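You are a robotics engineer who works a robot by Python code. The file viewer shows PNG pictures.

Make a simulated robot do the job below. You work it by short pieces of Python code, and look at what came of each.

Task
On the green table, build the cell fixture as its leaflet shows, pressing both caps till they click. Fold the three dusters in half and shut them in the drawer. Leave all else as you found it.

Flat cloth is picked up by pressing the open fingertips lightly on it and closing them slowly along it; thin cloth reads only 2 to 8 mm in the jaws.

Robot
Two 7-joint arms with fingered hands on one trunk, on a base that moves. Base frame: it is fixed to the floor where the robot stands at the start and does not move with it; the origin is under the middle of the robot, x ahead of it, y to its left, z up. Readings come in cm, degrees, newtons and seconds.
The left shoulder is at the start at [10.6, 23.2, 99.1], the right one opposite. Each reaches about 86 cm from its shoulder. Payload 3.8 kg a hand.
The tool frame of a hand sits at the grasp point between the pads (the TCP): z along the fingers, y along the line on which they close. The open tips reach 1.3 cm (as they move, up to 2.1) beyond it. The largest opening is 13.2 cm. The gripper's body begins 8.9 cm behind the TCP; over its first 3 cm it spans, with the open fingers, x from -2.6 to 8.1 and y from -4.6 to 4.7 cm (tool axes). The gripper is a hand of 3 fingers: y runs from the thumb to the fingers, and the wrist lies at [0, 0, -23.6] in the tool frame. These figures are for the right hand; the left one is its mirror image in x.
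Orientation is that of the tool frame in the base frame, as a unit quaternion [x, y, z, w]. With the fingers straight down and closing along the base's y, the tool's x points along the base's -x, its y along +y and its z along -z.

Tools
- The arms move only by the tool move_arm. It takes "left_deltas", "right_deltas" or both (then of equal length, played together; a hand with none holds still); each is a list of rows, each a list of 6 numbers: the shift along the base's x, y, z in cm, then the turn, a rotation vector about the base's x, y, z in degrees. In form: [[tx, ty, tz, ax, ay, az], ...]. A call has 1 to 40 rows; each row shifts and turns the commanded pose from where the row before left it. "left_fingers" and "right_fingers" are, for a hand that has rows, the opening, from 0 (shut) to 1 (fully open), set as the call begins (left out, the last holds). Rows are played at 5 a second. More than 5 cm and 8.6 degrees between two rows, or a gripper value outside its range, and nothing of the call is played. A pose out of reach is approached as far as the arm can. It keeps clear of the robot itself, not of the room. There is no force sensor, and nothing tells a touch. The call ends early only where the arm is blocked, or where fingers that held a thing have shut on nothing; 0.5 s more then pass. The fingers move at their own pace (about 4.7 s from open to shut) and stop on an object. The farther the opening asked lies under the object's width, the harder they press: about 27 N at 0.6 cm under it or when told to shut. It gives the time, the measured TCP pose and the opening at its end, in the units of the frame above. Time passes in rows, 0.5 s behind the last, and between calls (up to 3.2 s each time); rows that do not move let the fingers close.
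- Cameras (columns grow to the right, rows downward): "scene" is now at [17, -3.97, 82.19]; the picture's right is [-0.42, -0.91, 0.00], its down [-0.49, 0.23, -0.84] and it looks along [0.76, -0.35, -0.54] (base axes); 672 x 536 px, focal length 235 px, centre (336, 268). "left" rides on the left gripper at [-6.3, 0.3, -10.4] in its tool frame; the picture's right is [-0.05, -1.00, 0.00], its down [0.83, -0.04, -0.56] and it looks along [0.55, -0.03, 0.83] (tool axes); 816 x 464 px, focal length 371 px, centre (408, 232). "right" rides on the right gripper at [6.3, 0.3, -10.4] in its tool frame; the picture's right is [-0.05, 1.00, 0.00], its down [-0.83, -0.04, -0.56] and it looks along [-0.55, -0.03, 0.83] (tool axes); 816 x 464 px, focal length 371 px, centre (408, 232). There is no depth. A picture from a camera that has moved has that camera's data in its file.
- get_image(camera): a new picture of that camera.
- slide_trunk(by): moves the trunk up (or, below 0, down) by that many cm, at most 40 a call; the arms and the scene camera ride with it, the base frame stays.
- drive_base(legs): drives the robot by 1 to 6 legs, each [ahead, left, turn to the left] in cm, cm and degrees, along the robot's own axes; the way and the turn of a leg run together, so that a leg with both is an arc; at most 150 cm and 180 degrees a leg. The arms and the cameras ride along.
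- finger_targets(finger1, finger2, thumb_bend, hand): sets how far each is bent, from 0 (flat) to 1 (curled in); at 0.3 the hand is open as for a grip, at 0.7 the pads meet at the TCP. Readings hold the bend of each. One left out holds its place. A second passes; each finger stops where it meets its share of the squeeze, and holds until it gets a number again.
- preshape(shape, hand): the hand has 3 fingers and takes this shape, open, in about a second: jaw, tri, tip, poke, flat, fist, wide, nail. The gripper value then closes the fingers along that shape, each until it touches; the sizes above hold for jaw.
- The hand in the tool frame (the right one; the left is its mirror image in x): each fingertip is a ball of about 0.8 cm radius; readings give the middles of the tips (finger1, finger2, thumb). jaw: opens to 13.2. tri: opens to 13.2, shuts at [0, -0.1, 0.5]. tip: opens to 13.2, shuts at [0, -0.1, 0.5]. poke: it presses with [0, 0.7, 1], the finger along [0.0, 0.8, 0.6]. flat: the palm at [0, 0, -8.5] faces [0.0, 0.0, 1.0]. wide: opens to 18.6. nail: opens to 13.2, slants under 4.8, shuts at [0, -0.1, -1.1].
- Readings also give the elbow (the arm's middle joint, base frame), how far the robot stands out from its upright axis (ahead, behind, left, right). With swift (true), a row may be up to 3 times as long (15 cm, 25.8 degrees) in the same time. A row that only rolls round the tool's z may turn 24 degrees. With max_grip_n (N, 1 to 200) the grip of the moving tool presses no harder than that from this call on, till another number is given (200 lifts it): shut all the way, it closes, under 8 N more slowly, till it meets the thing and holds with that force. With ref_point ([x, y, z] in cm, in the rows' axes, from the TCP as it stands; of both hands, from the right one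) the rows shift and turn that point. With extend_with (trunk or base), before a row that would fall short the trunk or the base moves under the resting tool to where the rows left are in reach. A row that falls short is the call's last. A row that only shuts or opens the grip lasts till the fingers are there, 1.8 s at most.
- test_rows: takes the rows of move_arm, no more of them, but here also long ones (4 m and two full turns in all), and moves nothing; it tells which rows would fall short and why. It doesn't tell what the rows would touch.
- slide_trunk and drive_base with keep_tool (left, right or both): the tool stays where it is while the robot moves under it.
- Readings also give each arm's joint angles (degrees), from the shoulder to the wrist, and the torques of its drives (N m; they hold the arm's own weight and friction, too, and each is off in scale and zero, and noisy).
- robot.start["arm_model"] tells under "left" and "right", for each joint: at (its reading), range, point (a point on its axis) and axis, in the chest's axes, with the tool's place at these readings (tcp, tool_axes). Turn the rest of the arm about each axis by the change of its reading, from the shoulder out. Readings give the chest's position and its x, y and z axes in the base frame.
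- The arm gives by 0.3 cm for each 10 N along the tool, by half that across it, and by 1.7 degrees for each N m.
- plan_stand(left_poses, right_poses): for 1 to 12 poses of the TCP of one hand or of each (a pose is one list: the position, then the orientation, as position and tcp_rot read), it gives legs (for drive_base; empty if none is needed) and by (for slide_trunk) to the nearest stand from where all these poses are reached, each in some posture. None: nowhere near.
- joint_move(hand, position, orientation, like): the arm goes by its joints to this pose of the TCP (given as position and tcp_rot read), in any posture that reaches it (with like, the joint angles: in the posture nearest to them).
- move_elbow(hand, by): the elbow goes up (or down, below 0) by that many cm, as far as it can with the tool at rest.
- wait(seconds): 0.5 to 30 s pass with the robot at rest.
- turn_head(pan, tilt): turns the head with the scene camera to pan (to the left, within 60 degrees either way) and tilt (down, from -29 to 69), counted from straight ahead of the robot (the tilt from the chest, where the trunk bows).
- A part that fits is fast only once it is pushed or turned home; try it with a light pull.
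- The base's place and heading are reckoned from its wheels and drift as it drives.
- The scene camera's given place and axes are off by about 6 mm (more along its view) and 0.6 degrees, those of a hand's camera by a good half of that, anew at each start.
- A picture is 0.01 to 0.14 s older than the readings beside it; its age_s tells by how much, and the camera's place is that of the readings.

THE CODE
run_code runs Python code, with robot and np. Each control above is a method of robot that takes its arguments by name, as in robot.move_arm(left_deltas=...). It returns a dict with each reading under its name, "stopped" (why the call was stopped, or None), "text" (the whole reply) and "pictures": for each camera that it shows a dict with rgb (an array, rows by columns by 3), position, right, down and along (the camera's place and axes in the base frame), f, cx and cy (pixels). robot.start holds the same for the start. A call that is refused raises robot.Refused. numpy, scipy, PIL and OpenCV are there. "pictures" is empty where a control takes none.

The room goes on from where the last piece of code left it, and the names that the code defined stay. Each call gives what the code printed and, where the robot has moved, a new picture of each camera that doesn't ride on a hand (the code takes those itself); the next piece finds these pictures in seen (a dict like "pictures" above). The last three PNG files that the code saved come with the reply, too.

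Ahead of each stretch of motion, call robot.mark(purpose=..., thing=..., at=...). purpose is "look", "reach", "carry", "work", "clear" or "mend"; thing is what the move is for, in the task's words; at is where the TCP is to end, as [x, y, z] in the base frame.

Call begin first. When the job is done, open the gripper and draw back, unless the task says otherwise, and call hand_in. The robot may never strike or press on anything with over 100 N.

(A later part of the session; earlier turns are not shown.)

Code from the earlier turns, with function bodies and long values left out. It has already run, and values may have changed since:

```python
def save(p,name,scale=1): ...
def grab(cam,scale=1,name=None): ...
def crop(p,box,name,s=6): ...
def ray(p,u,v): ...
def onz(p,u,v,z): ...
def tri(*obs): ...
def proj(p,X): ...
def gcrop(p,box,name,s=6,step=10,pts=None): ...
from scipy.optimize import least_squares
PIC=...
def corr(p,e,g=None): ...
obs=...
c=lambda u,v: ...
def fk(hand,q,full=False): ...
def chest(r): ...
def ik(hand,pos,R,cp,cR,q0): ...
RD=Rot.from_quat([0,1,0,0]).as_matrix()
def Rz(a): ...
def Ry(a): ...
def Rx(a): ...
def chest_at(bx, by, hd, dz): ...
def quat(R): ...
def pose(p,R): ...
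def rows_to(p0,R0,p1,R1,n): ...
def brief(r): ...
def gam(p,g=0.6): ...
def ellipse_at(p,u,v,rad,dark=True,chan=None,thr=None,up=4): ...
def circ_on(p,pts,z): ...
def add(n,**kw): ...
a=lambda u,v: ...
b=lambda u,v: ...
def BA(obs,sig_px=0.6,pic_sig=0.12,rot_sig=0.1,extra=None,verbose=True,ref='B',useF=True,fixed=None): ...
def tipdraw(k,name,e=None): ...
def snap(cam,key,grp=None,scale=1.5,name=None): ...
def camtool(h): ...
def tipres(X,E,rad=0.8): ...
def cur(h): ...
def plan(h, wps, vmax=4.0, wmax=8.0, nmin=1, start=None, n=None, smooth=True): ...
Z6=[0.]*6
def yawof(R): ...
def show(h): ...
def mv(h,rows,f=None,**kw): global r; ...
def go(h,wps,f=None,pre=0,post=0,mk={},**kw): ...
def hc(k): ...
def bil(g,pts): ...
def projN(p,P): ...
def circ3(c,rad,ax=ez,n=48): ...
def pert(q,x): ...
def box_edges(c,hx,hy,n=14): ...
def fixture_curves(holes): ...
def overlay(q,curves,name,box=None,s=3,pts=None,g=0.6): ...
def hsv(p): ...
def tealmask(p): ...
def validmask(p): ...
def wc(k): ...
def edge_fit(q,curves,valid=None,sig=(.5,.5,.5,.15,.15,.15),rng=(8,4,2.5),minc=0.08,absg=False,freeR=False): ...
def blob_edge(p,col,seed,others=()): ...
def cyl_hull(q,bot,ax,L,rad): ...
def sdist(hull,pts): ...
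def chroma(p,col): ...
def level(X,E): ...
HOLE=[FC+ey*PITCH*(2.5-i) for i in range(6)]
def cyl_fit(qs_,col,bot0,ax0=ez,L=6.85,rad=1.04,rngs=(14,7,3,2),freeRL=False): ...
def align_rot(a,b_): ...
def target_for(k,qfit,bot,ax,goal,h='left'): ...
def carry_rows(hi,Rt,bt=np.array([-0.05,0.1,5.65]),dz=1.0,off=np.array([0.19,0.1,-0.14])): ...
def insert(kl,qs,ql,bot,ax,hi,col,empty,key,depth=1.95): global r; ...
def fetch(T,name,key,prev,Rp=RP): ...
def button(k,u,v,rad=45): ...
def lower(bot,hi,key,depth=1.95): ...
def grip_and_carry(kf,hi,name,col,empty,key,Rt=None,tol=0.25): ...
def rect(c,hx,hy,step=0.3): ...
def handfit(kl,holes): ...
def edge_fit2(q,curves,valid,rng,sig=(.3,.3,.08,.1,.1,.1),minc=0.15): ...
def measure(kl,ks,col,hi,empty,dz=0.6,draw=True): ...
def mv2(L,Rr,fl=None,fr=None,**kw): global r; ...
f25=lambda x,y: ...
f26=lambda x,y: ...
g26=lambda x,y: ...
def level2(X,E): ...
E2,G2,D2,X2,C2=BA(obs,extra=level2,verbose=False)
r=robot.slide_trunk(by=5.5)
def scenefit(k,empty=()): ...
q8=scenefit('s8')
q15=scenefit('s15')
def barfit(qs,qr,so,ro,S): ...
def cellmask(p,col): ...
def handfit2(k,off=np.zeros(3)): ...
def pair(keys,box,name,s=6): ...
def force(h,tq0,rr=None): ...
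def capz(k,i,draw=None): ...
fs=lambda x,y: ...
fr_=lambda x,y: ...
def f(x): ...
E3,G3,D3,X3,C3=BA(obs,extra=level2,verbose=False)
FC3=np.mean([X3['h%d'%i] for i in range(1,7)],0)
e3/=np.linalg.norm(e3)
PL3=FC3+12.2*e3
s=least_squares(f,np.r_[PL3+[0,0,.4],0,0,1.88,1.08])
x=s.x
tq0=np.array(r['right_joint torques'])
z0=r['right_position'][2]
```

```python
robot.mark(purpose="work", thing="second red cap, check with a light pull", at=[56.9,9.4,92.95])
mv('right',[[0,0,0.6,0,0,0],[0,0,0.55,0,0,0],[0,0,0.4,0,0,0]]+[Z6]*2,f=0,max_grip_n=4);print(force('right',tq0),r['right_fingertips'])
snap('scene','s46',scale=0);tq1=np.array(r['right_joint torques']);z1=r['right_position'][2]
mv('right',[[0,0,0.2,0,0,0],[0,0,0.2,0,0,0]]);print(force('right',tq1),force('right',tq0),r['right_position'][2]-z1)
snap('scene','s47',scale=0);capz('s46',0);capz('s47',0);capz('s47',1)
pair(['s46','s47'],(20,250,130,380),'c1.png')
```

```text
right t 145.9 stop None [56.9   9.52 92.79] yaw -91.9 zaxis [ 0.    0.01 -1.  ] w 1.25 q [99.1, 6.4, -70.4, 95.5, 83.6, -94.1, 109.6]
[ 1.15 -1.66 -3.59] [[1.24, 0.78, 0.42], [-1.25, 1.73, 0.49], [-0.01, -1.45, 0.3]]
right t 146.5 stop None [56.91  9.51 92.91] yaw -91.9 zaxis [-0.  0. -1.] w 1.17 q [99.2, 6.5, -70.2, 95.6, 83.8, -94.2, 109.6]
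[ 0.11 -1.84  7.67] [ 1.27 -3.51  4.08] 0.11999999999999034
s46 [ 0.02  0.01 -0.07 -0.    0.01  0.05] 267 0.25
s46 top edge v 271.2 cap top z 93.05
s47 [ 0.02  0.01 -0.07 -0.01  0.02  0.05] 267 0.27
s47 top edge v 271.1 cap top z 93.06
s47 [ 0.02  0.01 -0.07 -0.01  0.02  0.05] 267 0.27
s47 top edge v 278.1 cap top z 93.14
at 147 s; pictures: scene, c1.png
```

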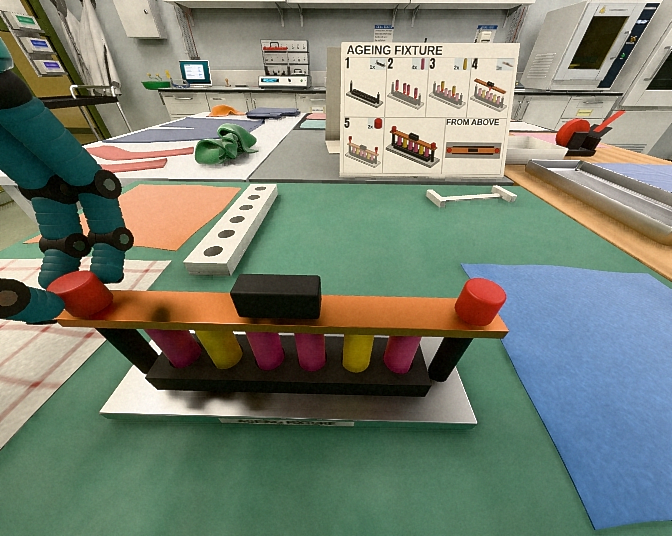

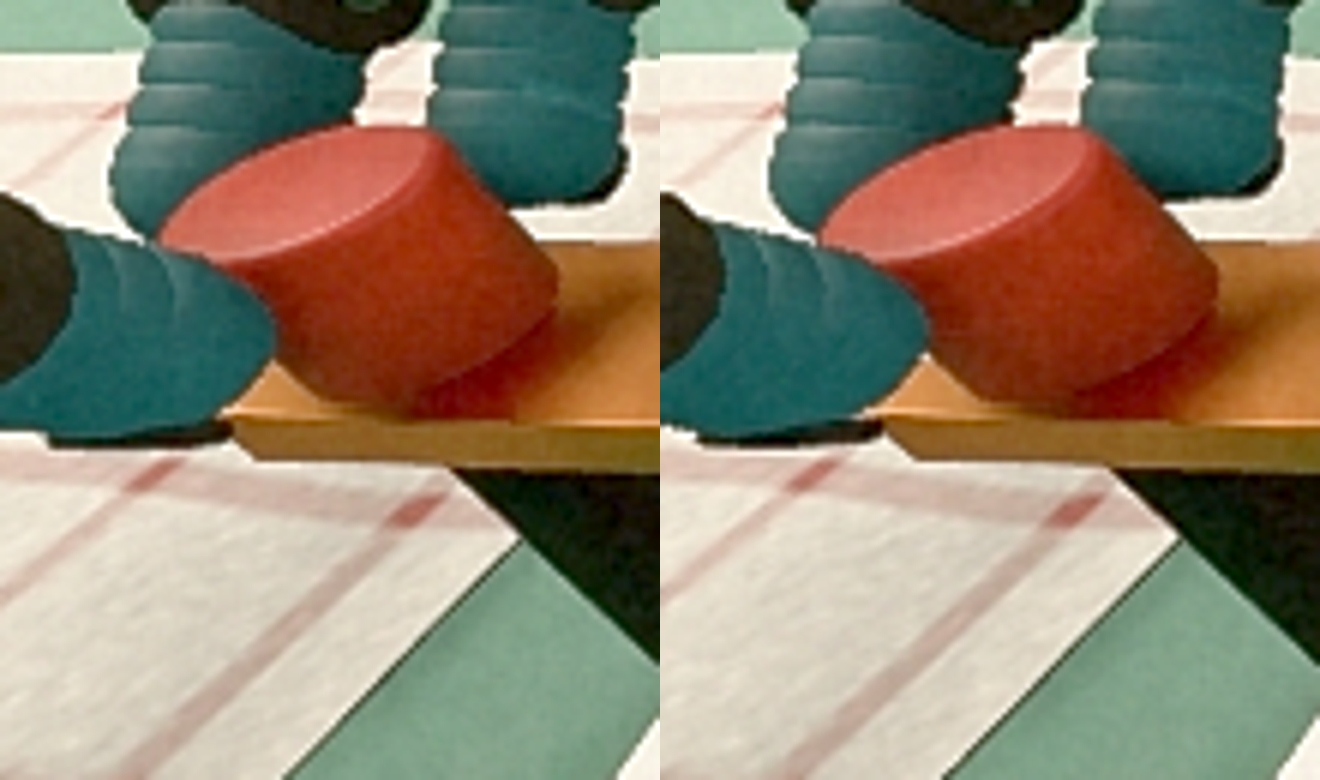

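```python
def T3(**kw): return tri(*[(C2[k],*uv) for k,uv in kw.items()])
print('bendL',T3(s1=b(878,860),r1=a(760,150),s0=b(660,449),l1=a(811,127)))
print('bendR',T3(s1=b(1050,864),r1=a(612,150),s0=b(836,424),l1=a(965,138)))
print('mountL',T3(s1=b(849,808),r1=a(762,190),s0=b(640,430)))
print('mountR',T3(s1=b(1025,815),r1=a(607,192),s0=b(811,408)))
print('front BL',X2['drBL'],'BR',T3(s1=b(1176,857),r1=a(456,179),s0=b(927,442)))
print('front TL',T3(s0=b(321,325),r1=a(976,216)),onz(C2['s1'],*b(650,735),78.5))
print('table edge',onz(C2['l3'],*a(600,461),82.0),onz(C2['l3'],*a(1000,483),82.0))
gcrop(PIC['s1'],(400,385,550,450),'c1.png',8);gcrop(PIC['s0'],(300,185,440,245),'c2.png',8)
RHd=Rz(-2.1)@Ry(-55)@Rz(90)@RD
for st in [(0,8,0,-1.5),(0,8,0,-6)]:
    cp_,cR_=chest_at(*st);q=np.array([80,40,-60,100,85,-90,-70.])
    for xx in (36,41,30,20,13):
        q,e=ik('right',np.array([xx,-21,71]),RHd,cp_,cR_,q);P,A,pts=fk('right',q,True);print(st,xx,q.round(0),round(e,2),'elbow',cp_+cR_@pts[3])
```

```text
bendL (array([ 40.84, -14.78,  71.52]), array([0.47, 0.14, 0.54, 0.12]))
bendR (array([ 40.44, -27.87,  71.31]), array([0.21, 0.18, 0.14, 0.48]))
mountL (array([ 44.5 , -14.36,  71.55]), array([0.06, 0.07, 0.04]))
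mountR (array([ 44.04, -28.38,  71.29]), array([0.02, 0.  , 0.02]))
front BL [45.24  1.52 66.63] BR (array([ 43.91, -43.27,  65.92]), array([0.31, 0.35, 0.19]))
front TL (array([45.15,  1.28, 78.79]), array([0.15, 0.15])) [45.51  1.44 78.5 ]
table edge [45.2  -4.68 82.  ] [ 43.72 -39.11  82.  ]
(0, 8, 0, -1.5) 36 [  43.   67. -101.  122.  -33.  -73.  -58.] 0.0 elbow [ 16.1  -42.86 104.19]
(0, 8, 0, -1.5) 41 [ 48.  66. -99. 117. -27. -67. -58.] 0.0 elbow [ 18.16 -42.01 104.83]
(0, 8, 0, -1.5) 30 [  37.   67. -104.  127.  -41.  -79.  -57.] 0.0 elbow [ 13.5  -43.55 103.15]
(0, 8, 0, -1.5) 20 [  26.   66. -111.  129.  -55.  -89.  -56.] 0.0 elbow [  8.7  -43.98 100.96]
(0, 8, 0, -1.5) 13 [  18.   64. -115.  127.  -65.  -95.  -55.] 0.0 elbow [  4.96 -43.72  99.33]
(0, 8, 0, -6) 36 [ 43.  74. -93. 133. -32. -75. -64.] 0.0 elbow [ 15.49 -44.78 101.69]
(0, 8, 0, -6) 41 [ 49.  73. -91. 128. -25. -70. -65.] 0.0 elbow [ 17.59 -44.07 102.25]
(0, 8, 0, -6) 30 [ 36.  74. -97. 137. -42. -81. -63.] 0.0 elbow [ 12.8  -45.37 100.72]
(0, 8, 0, -6) 20 [  23.   72. -105.  139.  -60.  -90.  -62.] 0.0 elbow [  7.75 -45.69  98.68]
(0, 8, 0, -6) 13 [  15.   70. -110.  136.  -72.  -95.  -61.] 0.0 elbow [  3.88 -45.37  97.27]
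at 147 s; pictures: c1.png, c2.png
```

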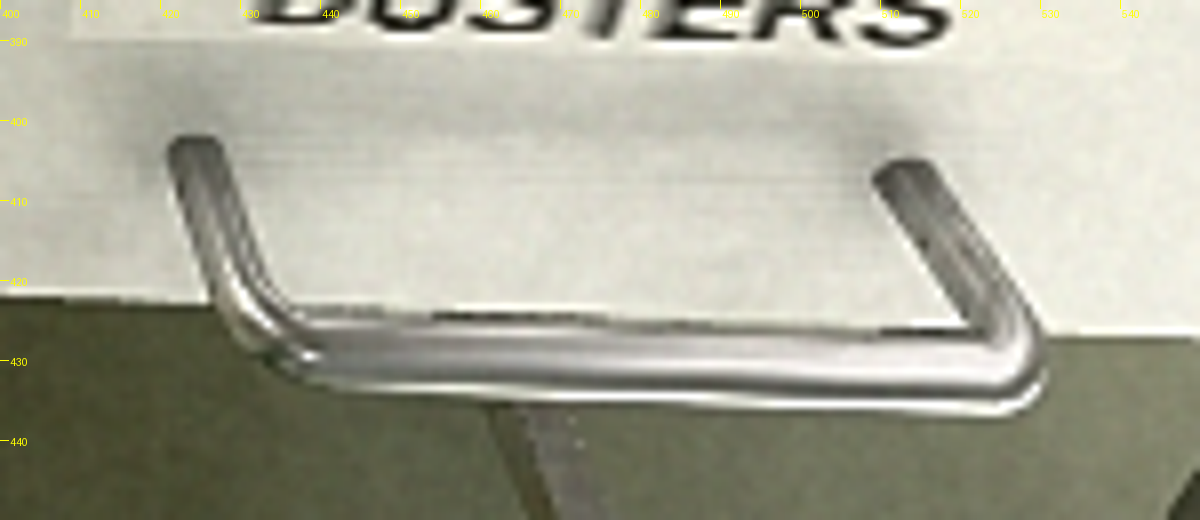

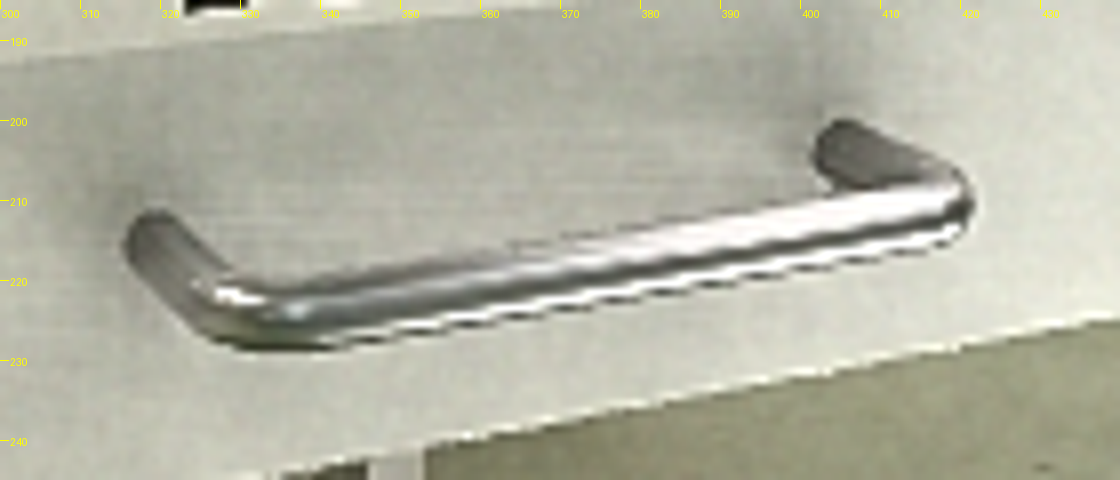

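```python
robot.mark(purpose="clear", thing="second red cap", at=[57,9.5,97])
mv('right',[Z6]*2,f=0.32)
robot.mark(purpose="reach", thing="drawer handle", at=[40.5,-21.4,71.4])
pL,RL=cur('left');pR,RR=cur('right')
Rr=plan('right',[(pR+[0.3,0,4],RR),((63,0,100),Rz(-65)@RD),((65,-18,100),Rz(10)@RD),((62,-35,98),Rz(88)@RD)],vmax=4,wmax=8.2)
L=plan('left',[((68,22,100),Rz(88)@RD)],n=len(Rr));print(len(Rr))
mv2(L,Rr,fl=0.4)
r=robot.drive_base(legs=[[-28,14,0]]);brief(r)
r=robot.turn_head(pan=-30,tilt=45)
GRP='C';snap('scene','s50',scale=2);snap('right','r50')
```

```text
right t 148.0 stop None [56.9   9.39 92.96] yaw -92.1 zaxis [-0.  0. -1.] w 4.29 q [99.1, 6.6, -70.2, 95.7, 83.9, -94.3, 109.6]
24
left t 153.2 stop None [68.04 21.98 99.99] yaw 88.1 zaxis [ 0.    0.01 -1.  ] w 5.23 q [81.4, 84.1, -57.2, 120.5, -80.6, 92.2, 55.2]
right t 153.2 stop None [ 62.03 -34.96  98.01] yaw 87.9 zaxis [-0.  0. -1.] w 4.25 q [68.4, 89.0, -46.3, 131.8, 98.9, -90.5, -117.7]
{'stopped': None, 'time_s': 155.6, 'left_position': [39.91, 36.62, 100.03], 'left_tcp_rot': [-0.693, 0.721, 0.0, 0.004], 'left_grip_width': 5.23, 'right_position': [33.65, -20.36, 98.08], 'right_tcp_rot': [-0.691, 0.722, 0.001, 0.001], 'right_grip_width': 4.25, 'robot x, y, heading': [-0.25, 8.93, -0.9], 'chest position': [-0.07, 8.86, 116.76]}
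at 157 s; pictures: scene, scene.png, right.png
```

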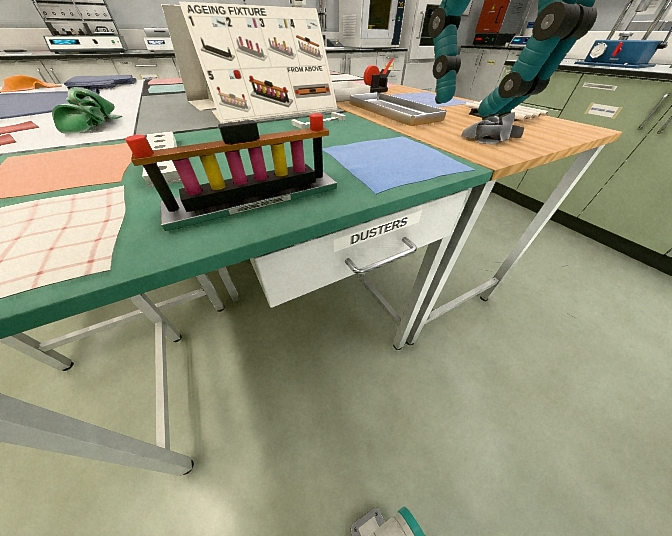

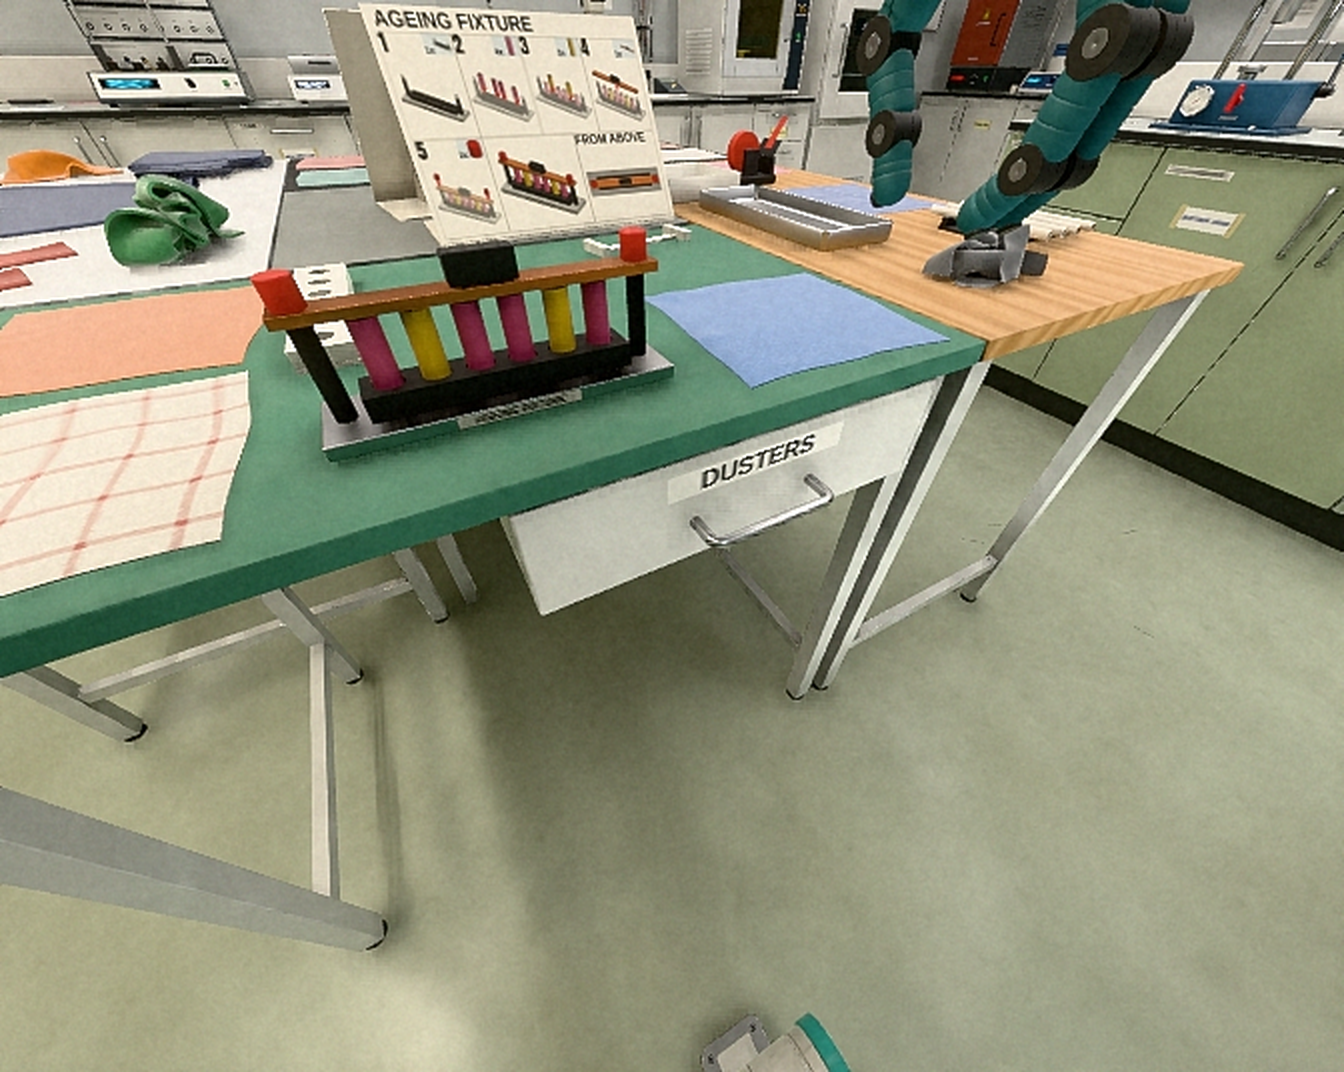

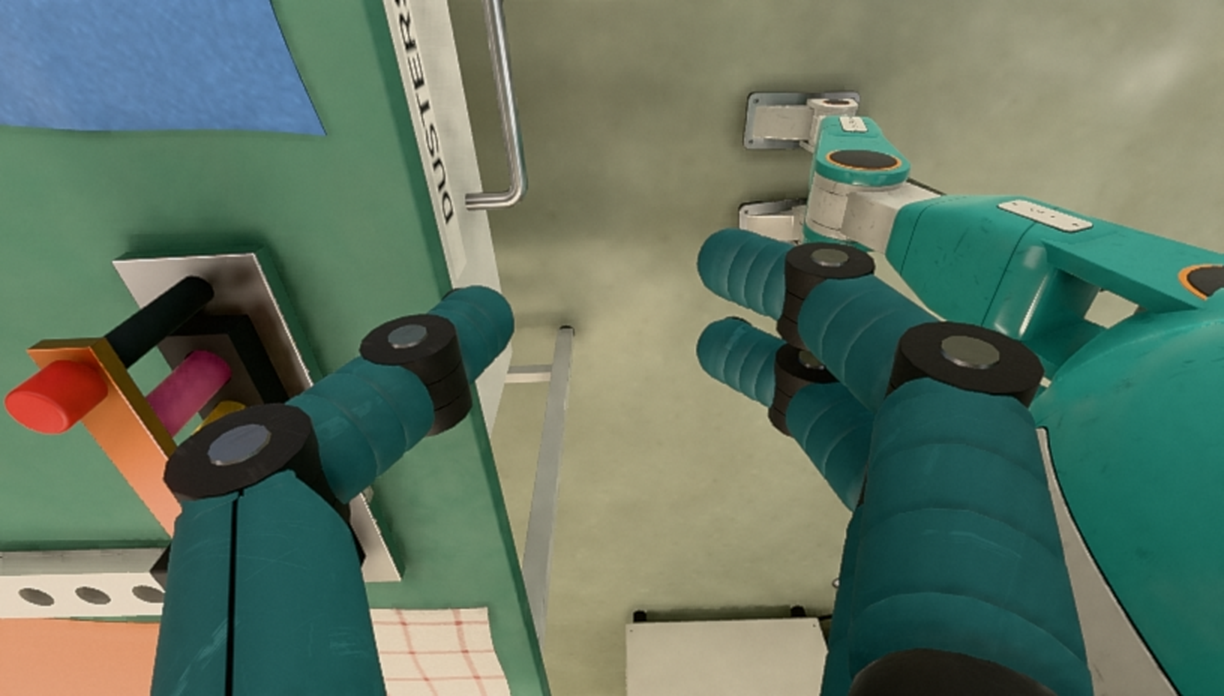

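```python
E=E2;D=D2
snap('left','l50')
qr=wc('r50');qs=wc('s50')
print('feet of white thing',onz(qr,*a(638,615),0),onz(qr,*a(797,611),0),'table leg',onz(qr,*a(567,329),0))
print('b1',onz(qr,*a(326,135),82.05),onz(qs,*b(752,387),82.05),X2['b1'])
print('plFR',onz(qr,*a(255,253),83.2),onz(qs,*b(675,365),83.2),X2['plFR'],'plFL',onz(qr,*a(401,579),83.2),onz(qs,*b(323,447),83.2),X2['plFL'])
print('mountL',tri((qr,*a(468,201)),(qs,*b(696,523))),'bar',onz(qr,*a(507,100),71.4),onz(qs,*b(770,523),71.4))
```

```text
feet of white thing [ 39.83 161.     0.  ] [-15.93 164.64   0.  ] table leg [48.47 40.66  0.  ]
b1 [ 46.49 -21.76  82.05] [ 46.65 -21.49  82.05] [ 47.3 -21.7  82. ]
plFR [ 51.55 -16.85  83.2 ] [ 51.72 -16.56  83.2 ] [ 52.47 -16.65  83.18] plFL [52.61 10.55 83.2 ] [53.28 11.31 83.2 ] [53.61 11.14 83.18]
mountL (array([ 43.94, -14.42,  70.99]), array([0.08, 0.08])) bar [ 39.8  -20.73  71.4 ] [ 40.06 -20.21  71.4 ]
at 157 s; pictures: left.png
```

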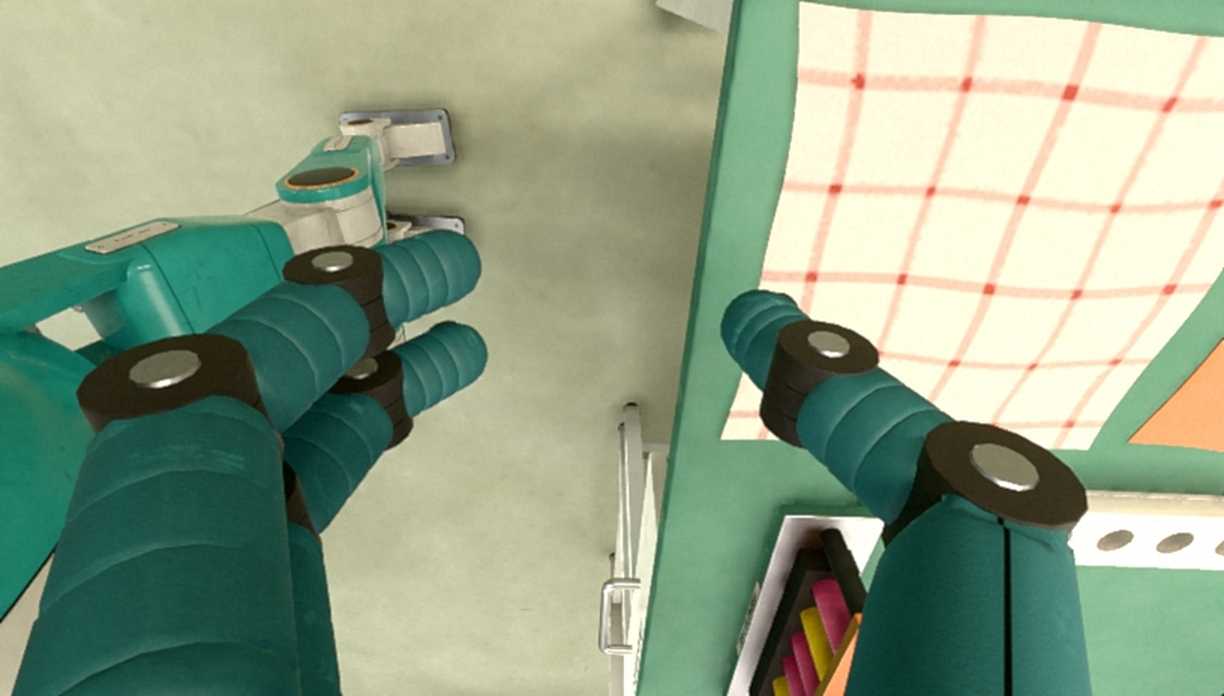

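```python
HB=np.array([39.7,-21.4,71.1]);zt=RHd[:,2]
robot.mark(purpose="reach", thing="drawer handle", at=list(map(float,HB)))
rows=plan('right',[((33,-21.4,79),Rz(-2.1)@Ry(-48)@Rz(90)@RD),(HB-4.5*zt,RHd)],vmax=3.2)
u=Rz(-2.1)@np.array([-1.,0,0])
print(robot.test_rows(right_deltas=rows+[list(4.7*zt)+[0,0,0]]+[list(7.5*u)+[0,0,0]]*4)['text'])
mv('right',rows);snap('right','r51');snap('scene','s51',scale=0)
gcrop(PIC['s51'],(300,190,460,310),'c1.png',6)
```

```text
right hand would fall short: row 3, 4, 5, 6, 7, 8, 9 (row 3: joint 4 at its end (1 is at the shoulder); short by 2.0 cm and 5.0 degrees; another posture of the arm reaches the last pose; with extend_with the robot looks for a place from which the rows are in reach)
right fingertips at the last pose, as now bent (base frame): [[8.7, -21.5, 68.3], [8.7, -19.1, 68.2], [12.0, -20.4, 73.2]]
right t 158.5 stop None [ 33.19 -21.01  91.36] yaw 87.8 zaxis [ 0.27 -0.01 -0.96] w 4.25 q [25.6, 71.9, -11.1, 143.6, 66.6, -98.1, -118.0]
at 159 s; pictures: scene, right.png, c1.png
```

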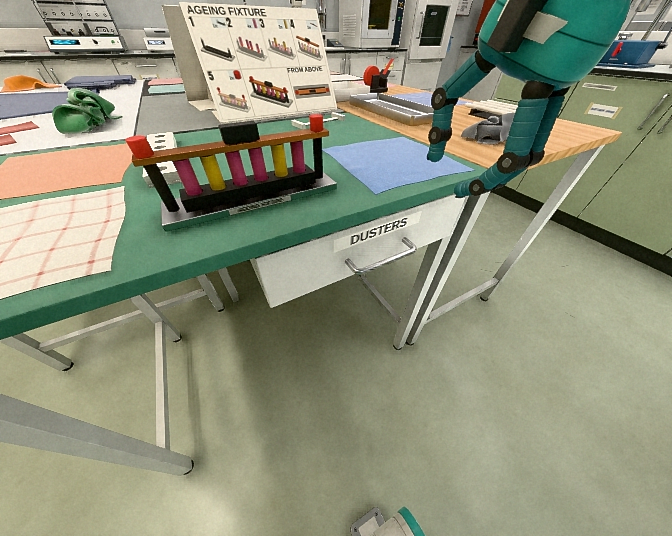

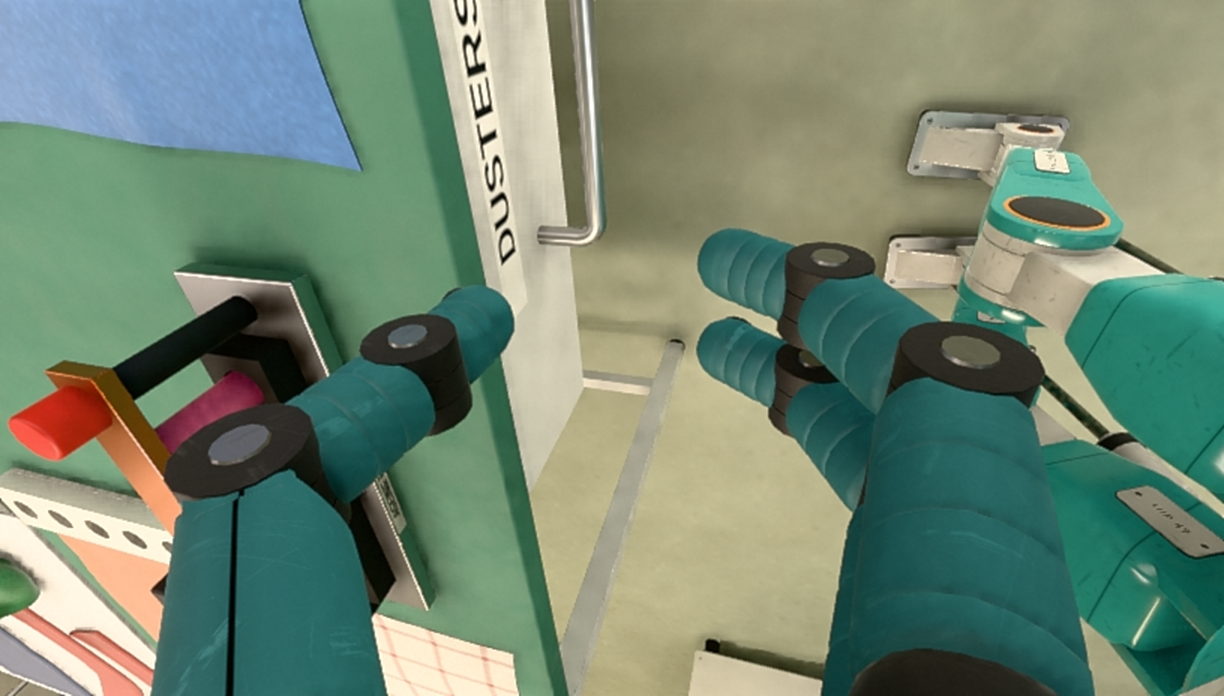

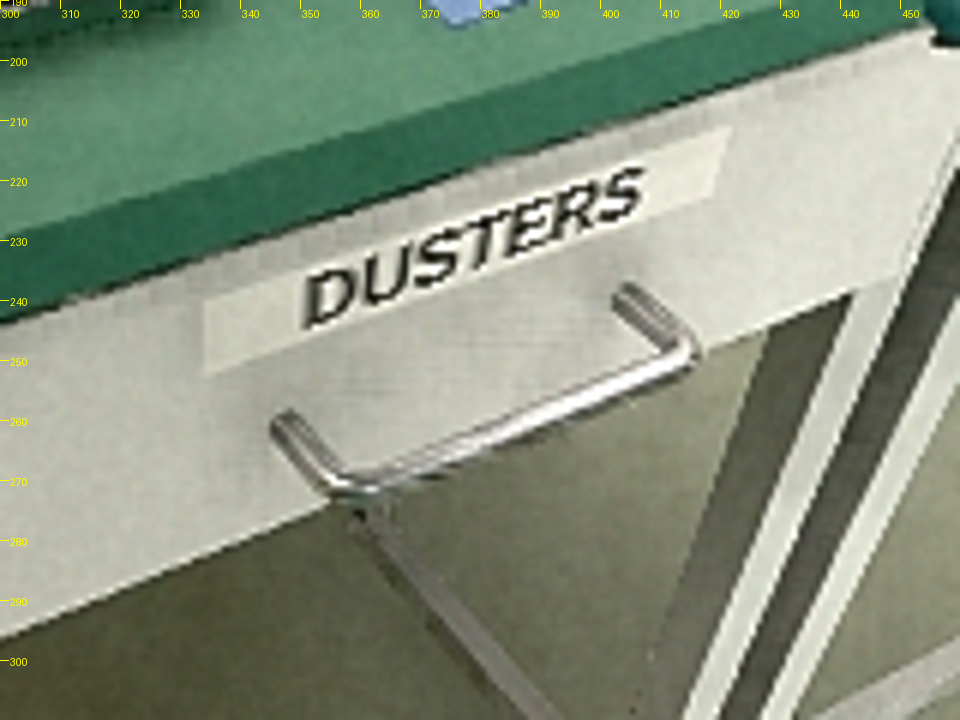

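```python
def Rh(t): return Rz(-2.1)@Ry(-t)@Rz(90)@RD
def chk(**kw):
    t=robot.test_rows(**kw)['text'];assert t.startswith('every'),t
rows=plan('right',[((33.8,-21.3,83),Rh(20)),((34.5,-21.4,76.5),Rh(40)),(HB-4.5*zt,RHd)],vmax=3.2)
chk(right_deltas=rows+[list(4.7*zt)+[0,0,0]]+[list(7.5*u)+[0,0,0]]*4)
mv('right',rows);snap('right','r52');snap('scene','s52',scale=0)
gcrop(PIC['s52'],(300,190,460,310),'c1.png',6)
```

```text
right t 160.6 stop None [ 36.03 -21.27  73.71] yaw 87.2 zaxis [ 0.82 -0.03 -0.57] w 4.25 q [-9.9, 48.0, -28.2, 125.9, -23.9, -46.2, -111.6]
at 161 s; pictures: scene, right.png, c1.png
```

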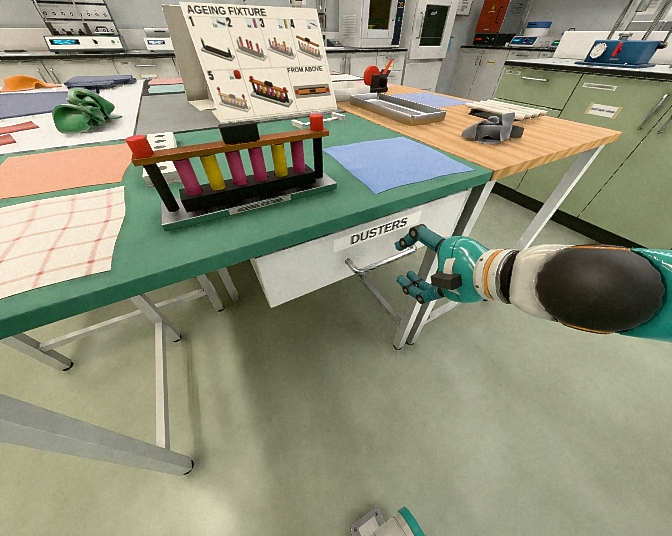

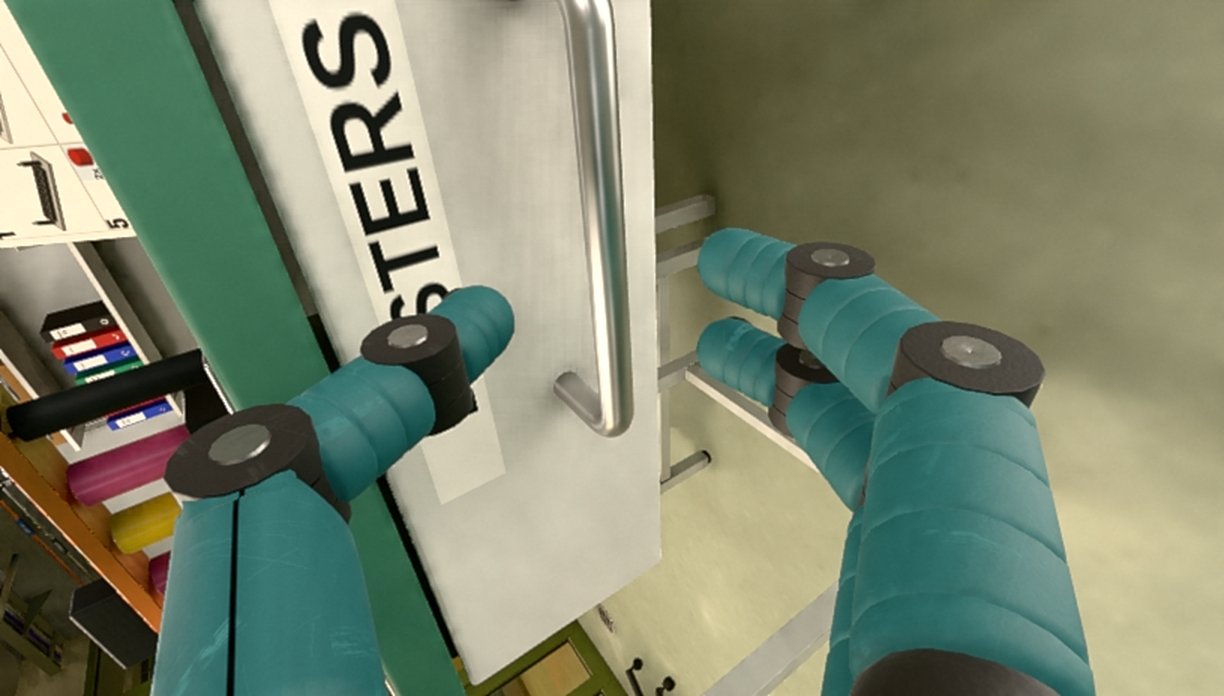

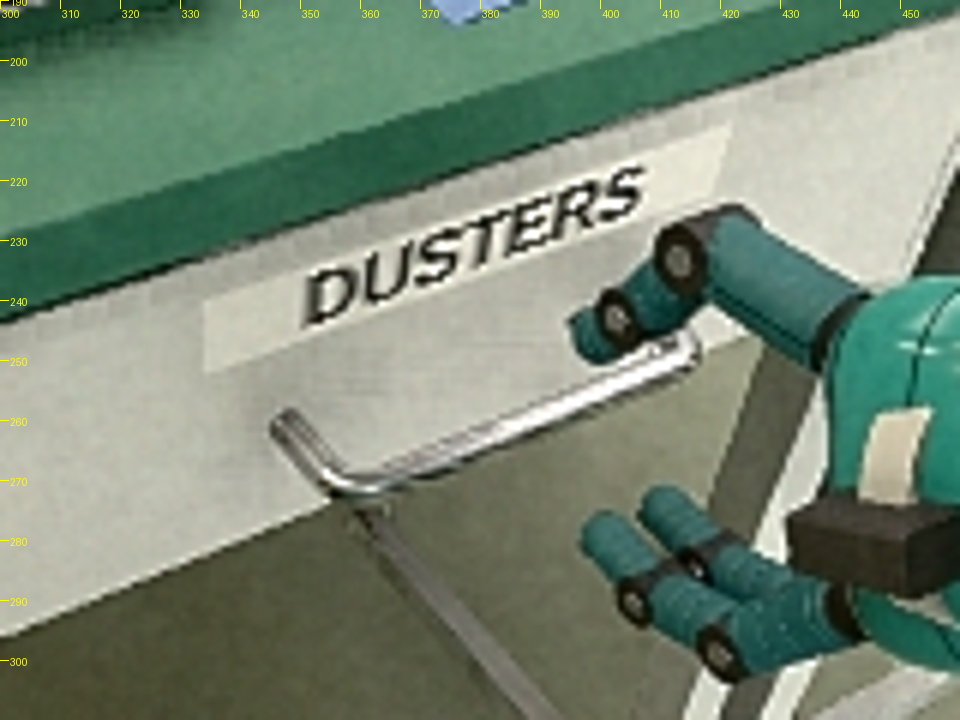

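```python
def plane(q,p1,p2):
    o,d1=ray(q,*p1);_,d2=ray(q,*p2);n=np.cross(d1,d2);n/=np.linalg.norm(n);return n,n@o
PLs=[plane(hc('r50'),a(497,20),a(517,170)),plane(hc('r51'),a(583,20),a(596,210)),plane(hc('r52'),a(592,80),a(615,390))]
A_=np.array([[n[0],n[2]] for n,c in PLs]);b_=np.array([c-n[1]*-21.4 for n,c in PLs]);sol=np.linalg.lstsq(A_,b_,rcond=None)[0];print(sol,A_@sol-b_)
print('mount',tri((hc('r50'),*a(468,201)),(hc('r51'),*a(541,235)),(hc('r52'),*a(567,385))))
HB=np.array([sol[0],-21.4,sol[1]])
T=HB+0.25*zt
assert abs(HB[0]-39.7)<0.8 and abs(HB[2]-71.1)<0.8
go('right',[(T,RHd)],vmax=1.6);snap('right','r53')
mv('right',[Z6]*3,f=0,max_grip_n=200);print(r['right_fingertips']);snap('right','r54',name='c1.png')
```

```text
[39.81 71.24] [ 0.02 -0.03  0.01]
mount (array([ 43.73, -14.55,  71.25]), array([0.23, 0.09, 0.28]))
right t 161.7 stop None [ 40.02 -21.43  71.04] yaw 87.4 zaxis [ 0.82 -0.03 -0.58] w 4.25 q [-2.6, 45.4, -29.5, 117.1, -20.8, -44.2, -113.0]
right t 164.3 stop None [ 40.57 -21.47  70.87] yaw 87.7 zaxis [ 0.82 -0.03 -0.58] w 0.16 q [-1.9, 45.2, -29.6, 116.3, -20.8, -44.0, -113.1]
[[1.17, 0.49, 0.41], [-1.2, 0.5, 0.36], [0.05, -0.5, 0.07]]
at 164 s; pictures: scene, right.png, c1.png
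```

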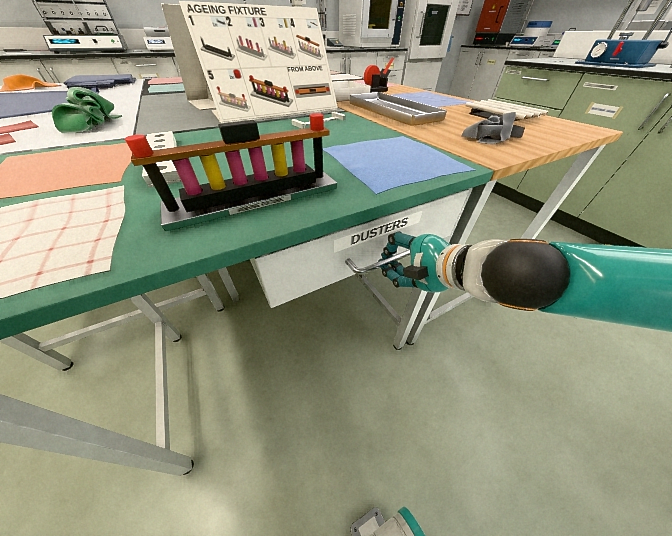

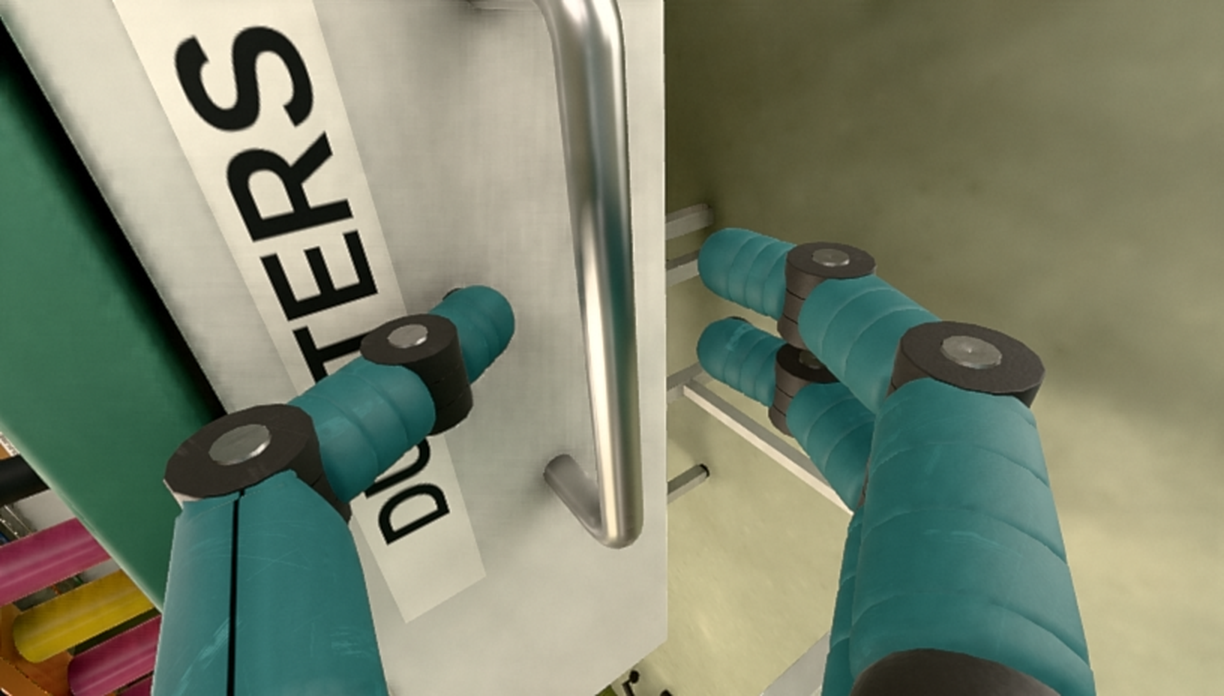

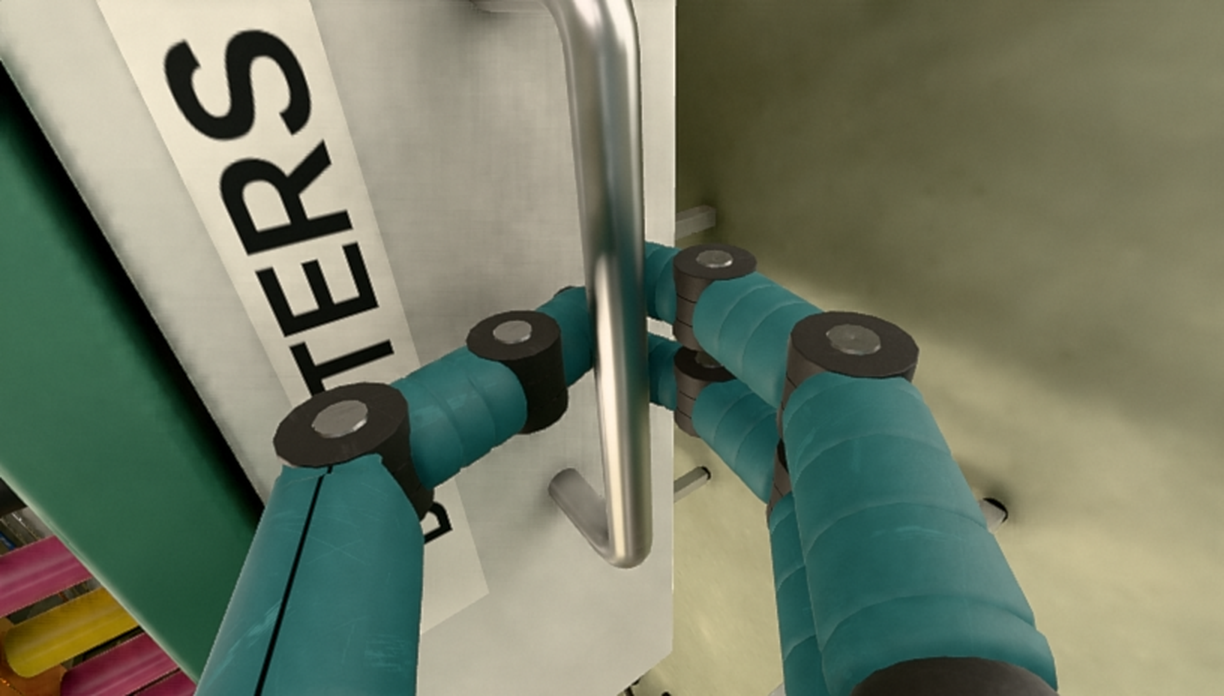

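```python
robot.mark(purpose="work", thing="drawer, pull open", at=[12,-20.4,70.9])
tq0=np.array(r['right_joint torques']);pstart=np.array(r['right_position'])
steps=[0.3,0.5,0.7,1,1.3,1.6,2,2,2,2,2,2,1.8,1.3,0.7]
rows=[list(s*u)+[0,0,0] for s in steps];rows[0][2]=-0.15
mv('right',rows);print(sum(steps),pstart-np.array(r['right_position']),force('right',tq0))
snap('scene','s55',scale=2);snap('right','r55')
```

```text
right t 167.7 stop None [ 19.31 -20.61  70.89] yaw 88.3 zaxis [ 0.82 -0.03 -0.58] w 0.04 q [-41.3, 37.6, -24.2, 127.4, -58.5, -28.5, -98.0]
21.2 [21.26 -0.86 -0.02] [-24.47  -0.95   6.89]
at 168 s; pictures: scene, scene.png, right.png
```

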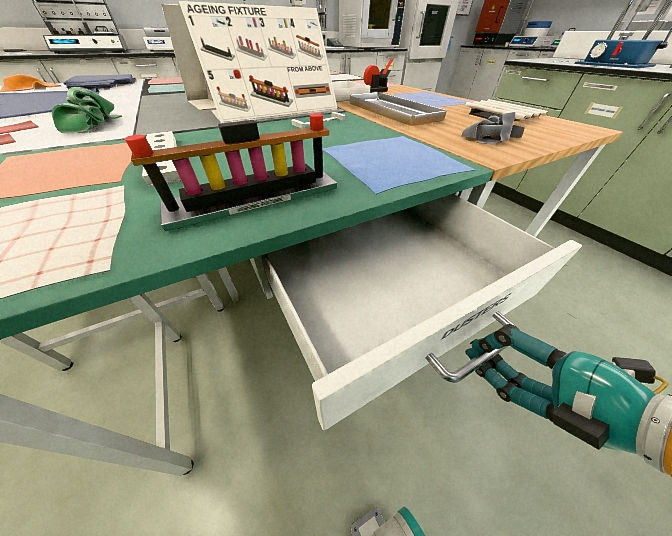

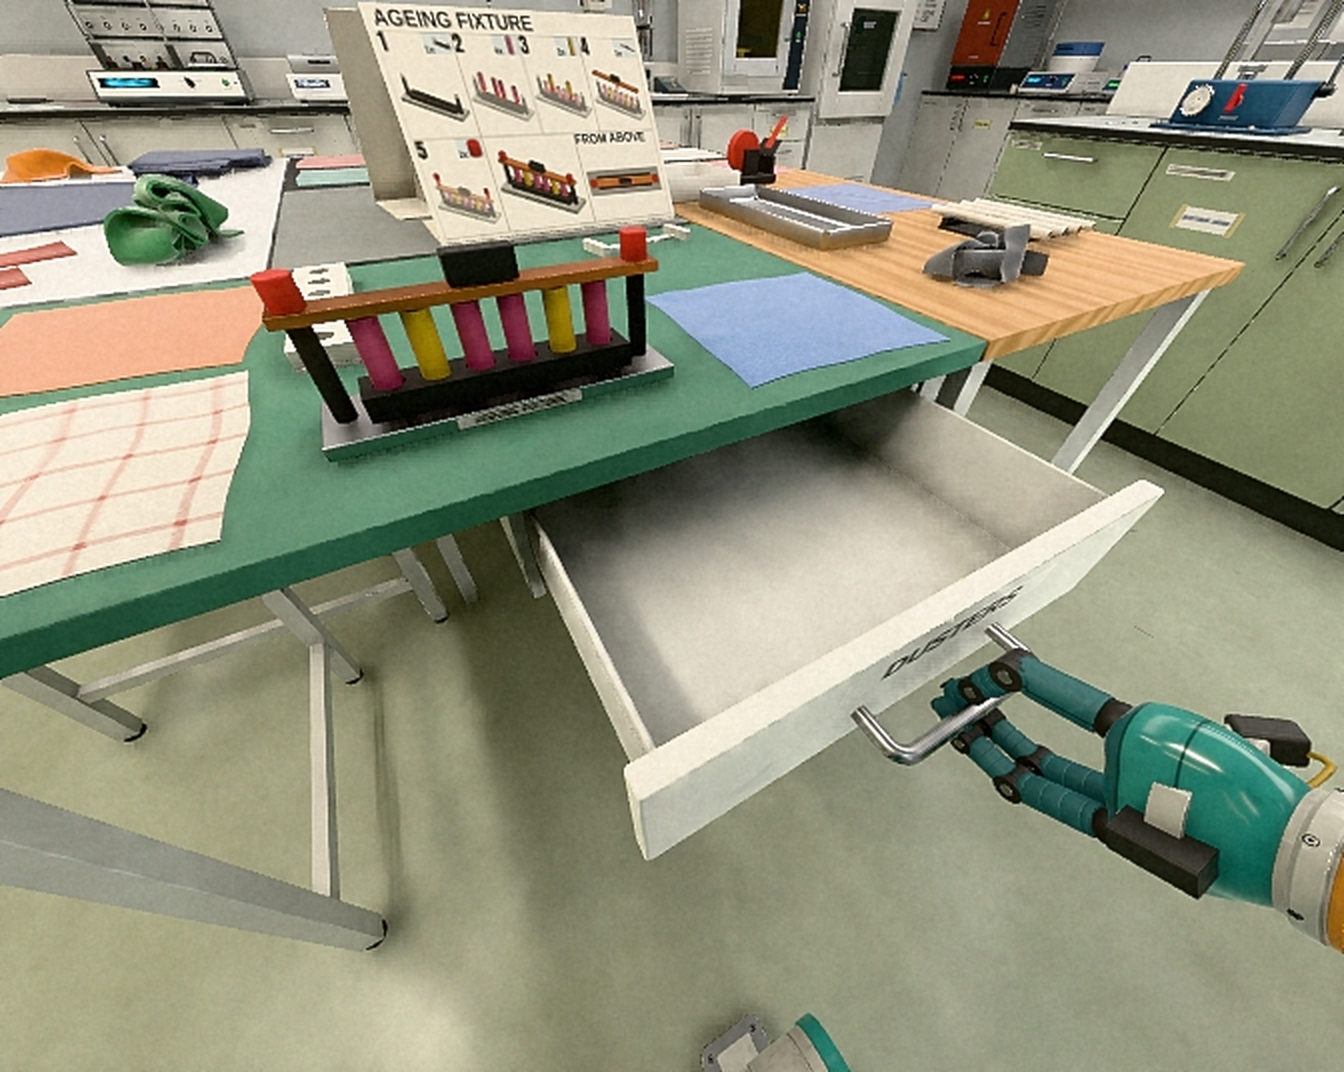

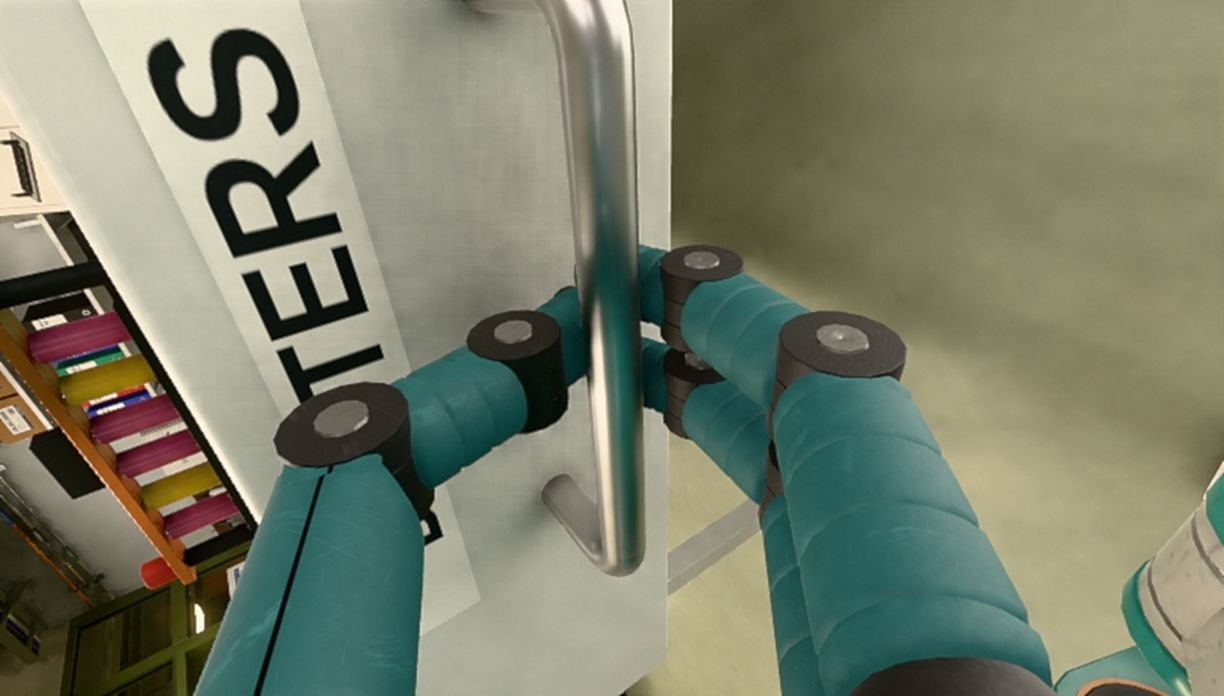

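```python
gcrop(gam(PIC['s55'],0.5),(240,170,600,440),'c1.png',3.8,step=20)
qs=wc('s55')
for z in (67,68): print(z,'floor right edge',onz(qs,*b(1015,550),z),onz(qs,*b(900,468),z),onz(qs,*b(828,420),z))
for z in (76,77,78): print(z,'rim R',onz(qs,*b(1105,497),z),onz(qs,*b(915,393),z),'rim L',onz(qs,*b(645,755),z),onz(qs,*b(535,520),z))
print('front top',onz(qs,*b(624,768),78.7),onz(qs,*b(637,800),78.7),onz(qs,*b(1142,480),78.7),onz(qs,*b(1165,490),78.7))
print(robot.test_rows(right_deltas=[list(2*u)+[0,0,0]]*5)['text'])
```

```text
67 floor right edge [ 27.25 -42.97  67.  ] [ 42.87 -44.09  67.  ] [ 55.68 -44.4   67.  ]
68 floor right edge [ 26.96 -41.62  68.  ] [ 42.14 -42.7   68.  ] [ 54.59 -43.    68.  ]
76 rim R [ 24.37 -43.55  76.  ] [ 45.02 -44.53  76.  ] rim L [25.96  0.96 76.  ] [46.72 -0.25 76.  ]
77 rim R [ 24.09 -41.71  77.  ] [ 43.95 -42.64  77.  ] rim L [25.62  1.11 77.  ] [45.58 -0.06 77.  ]
78 rim R [ 23.82 -39.86  78.  ] [ 42.88 -40.76  78.  ] rim L [25.28  1.26 78.  ] [44.45  0.13 78.  ]
front top [25.03  2.49 78.7 ] [23.51  2.61 78.7 ] [ 23.19 -43.46  78.7 ] [ 21.63 -43.6   78.7 ]
every row is in reach
right fingertips at the last pose, as now bent (base frame): [[8.9, -21.5, 70.6], [9.0, -19.1, 70.6], [9.2, -20.3, 71.3]]
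at 168 s; pictures: scene, c1.png
```

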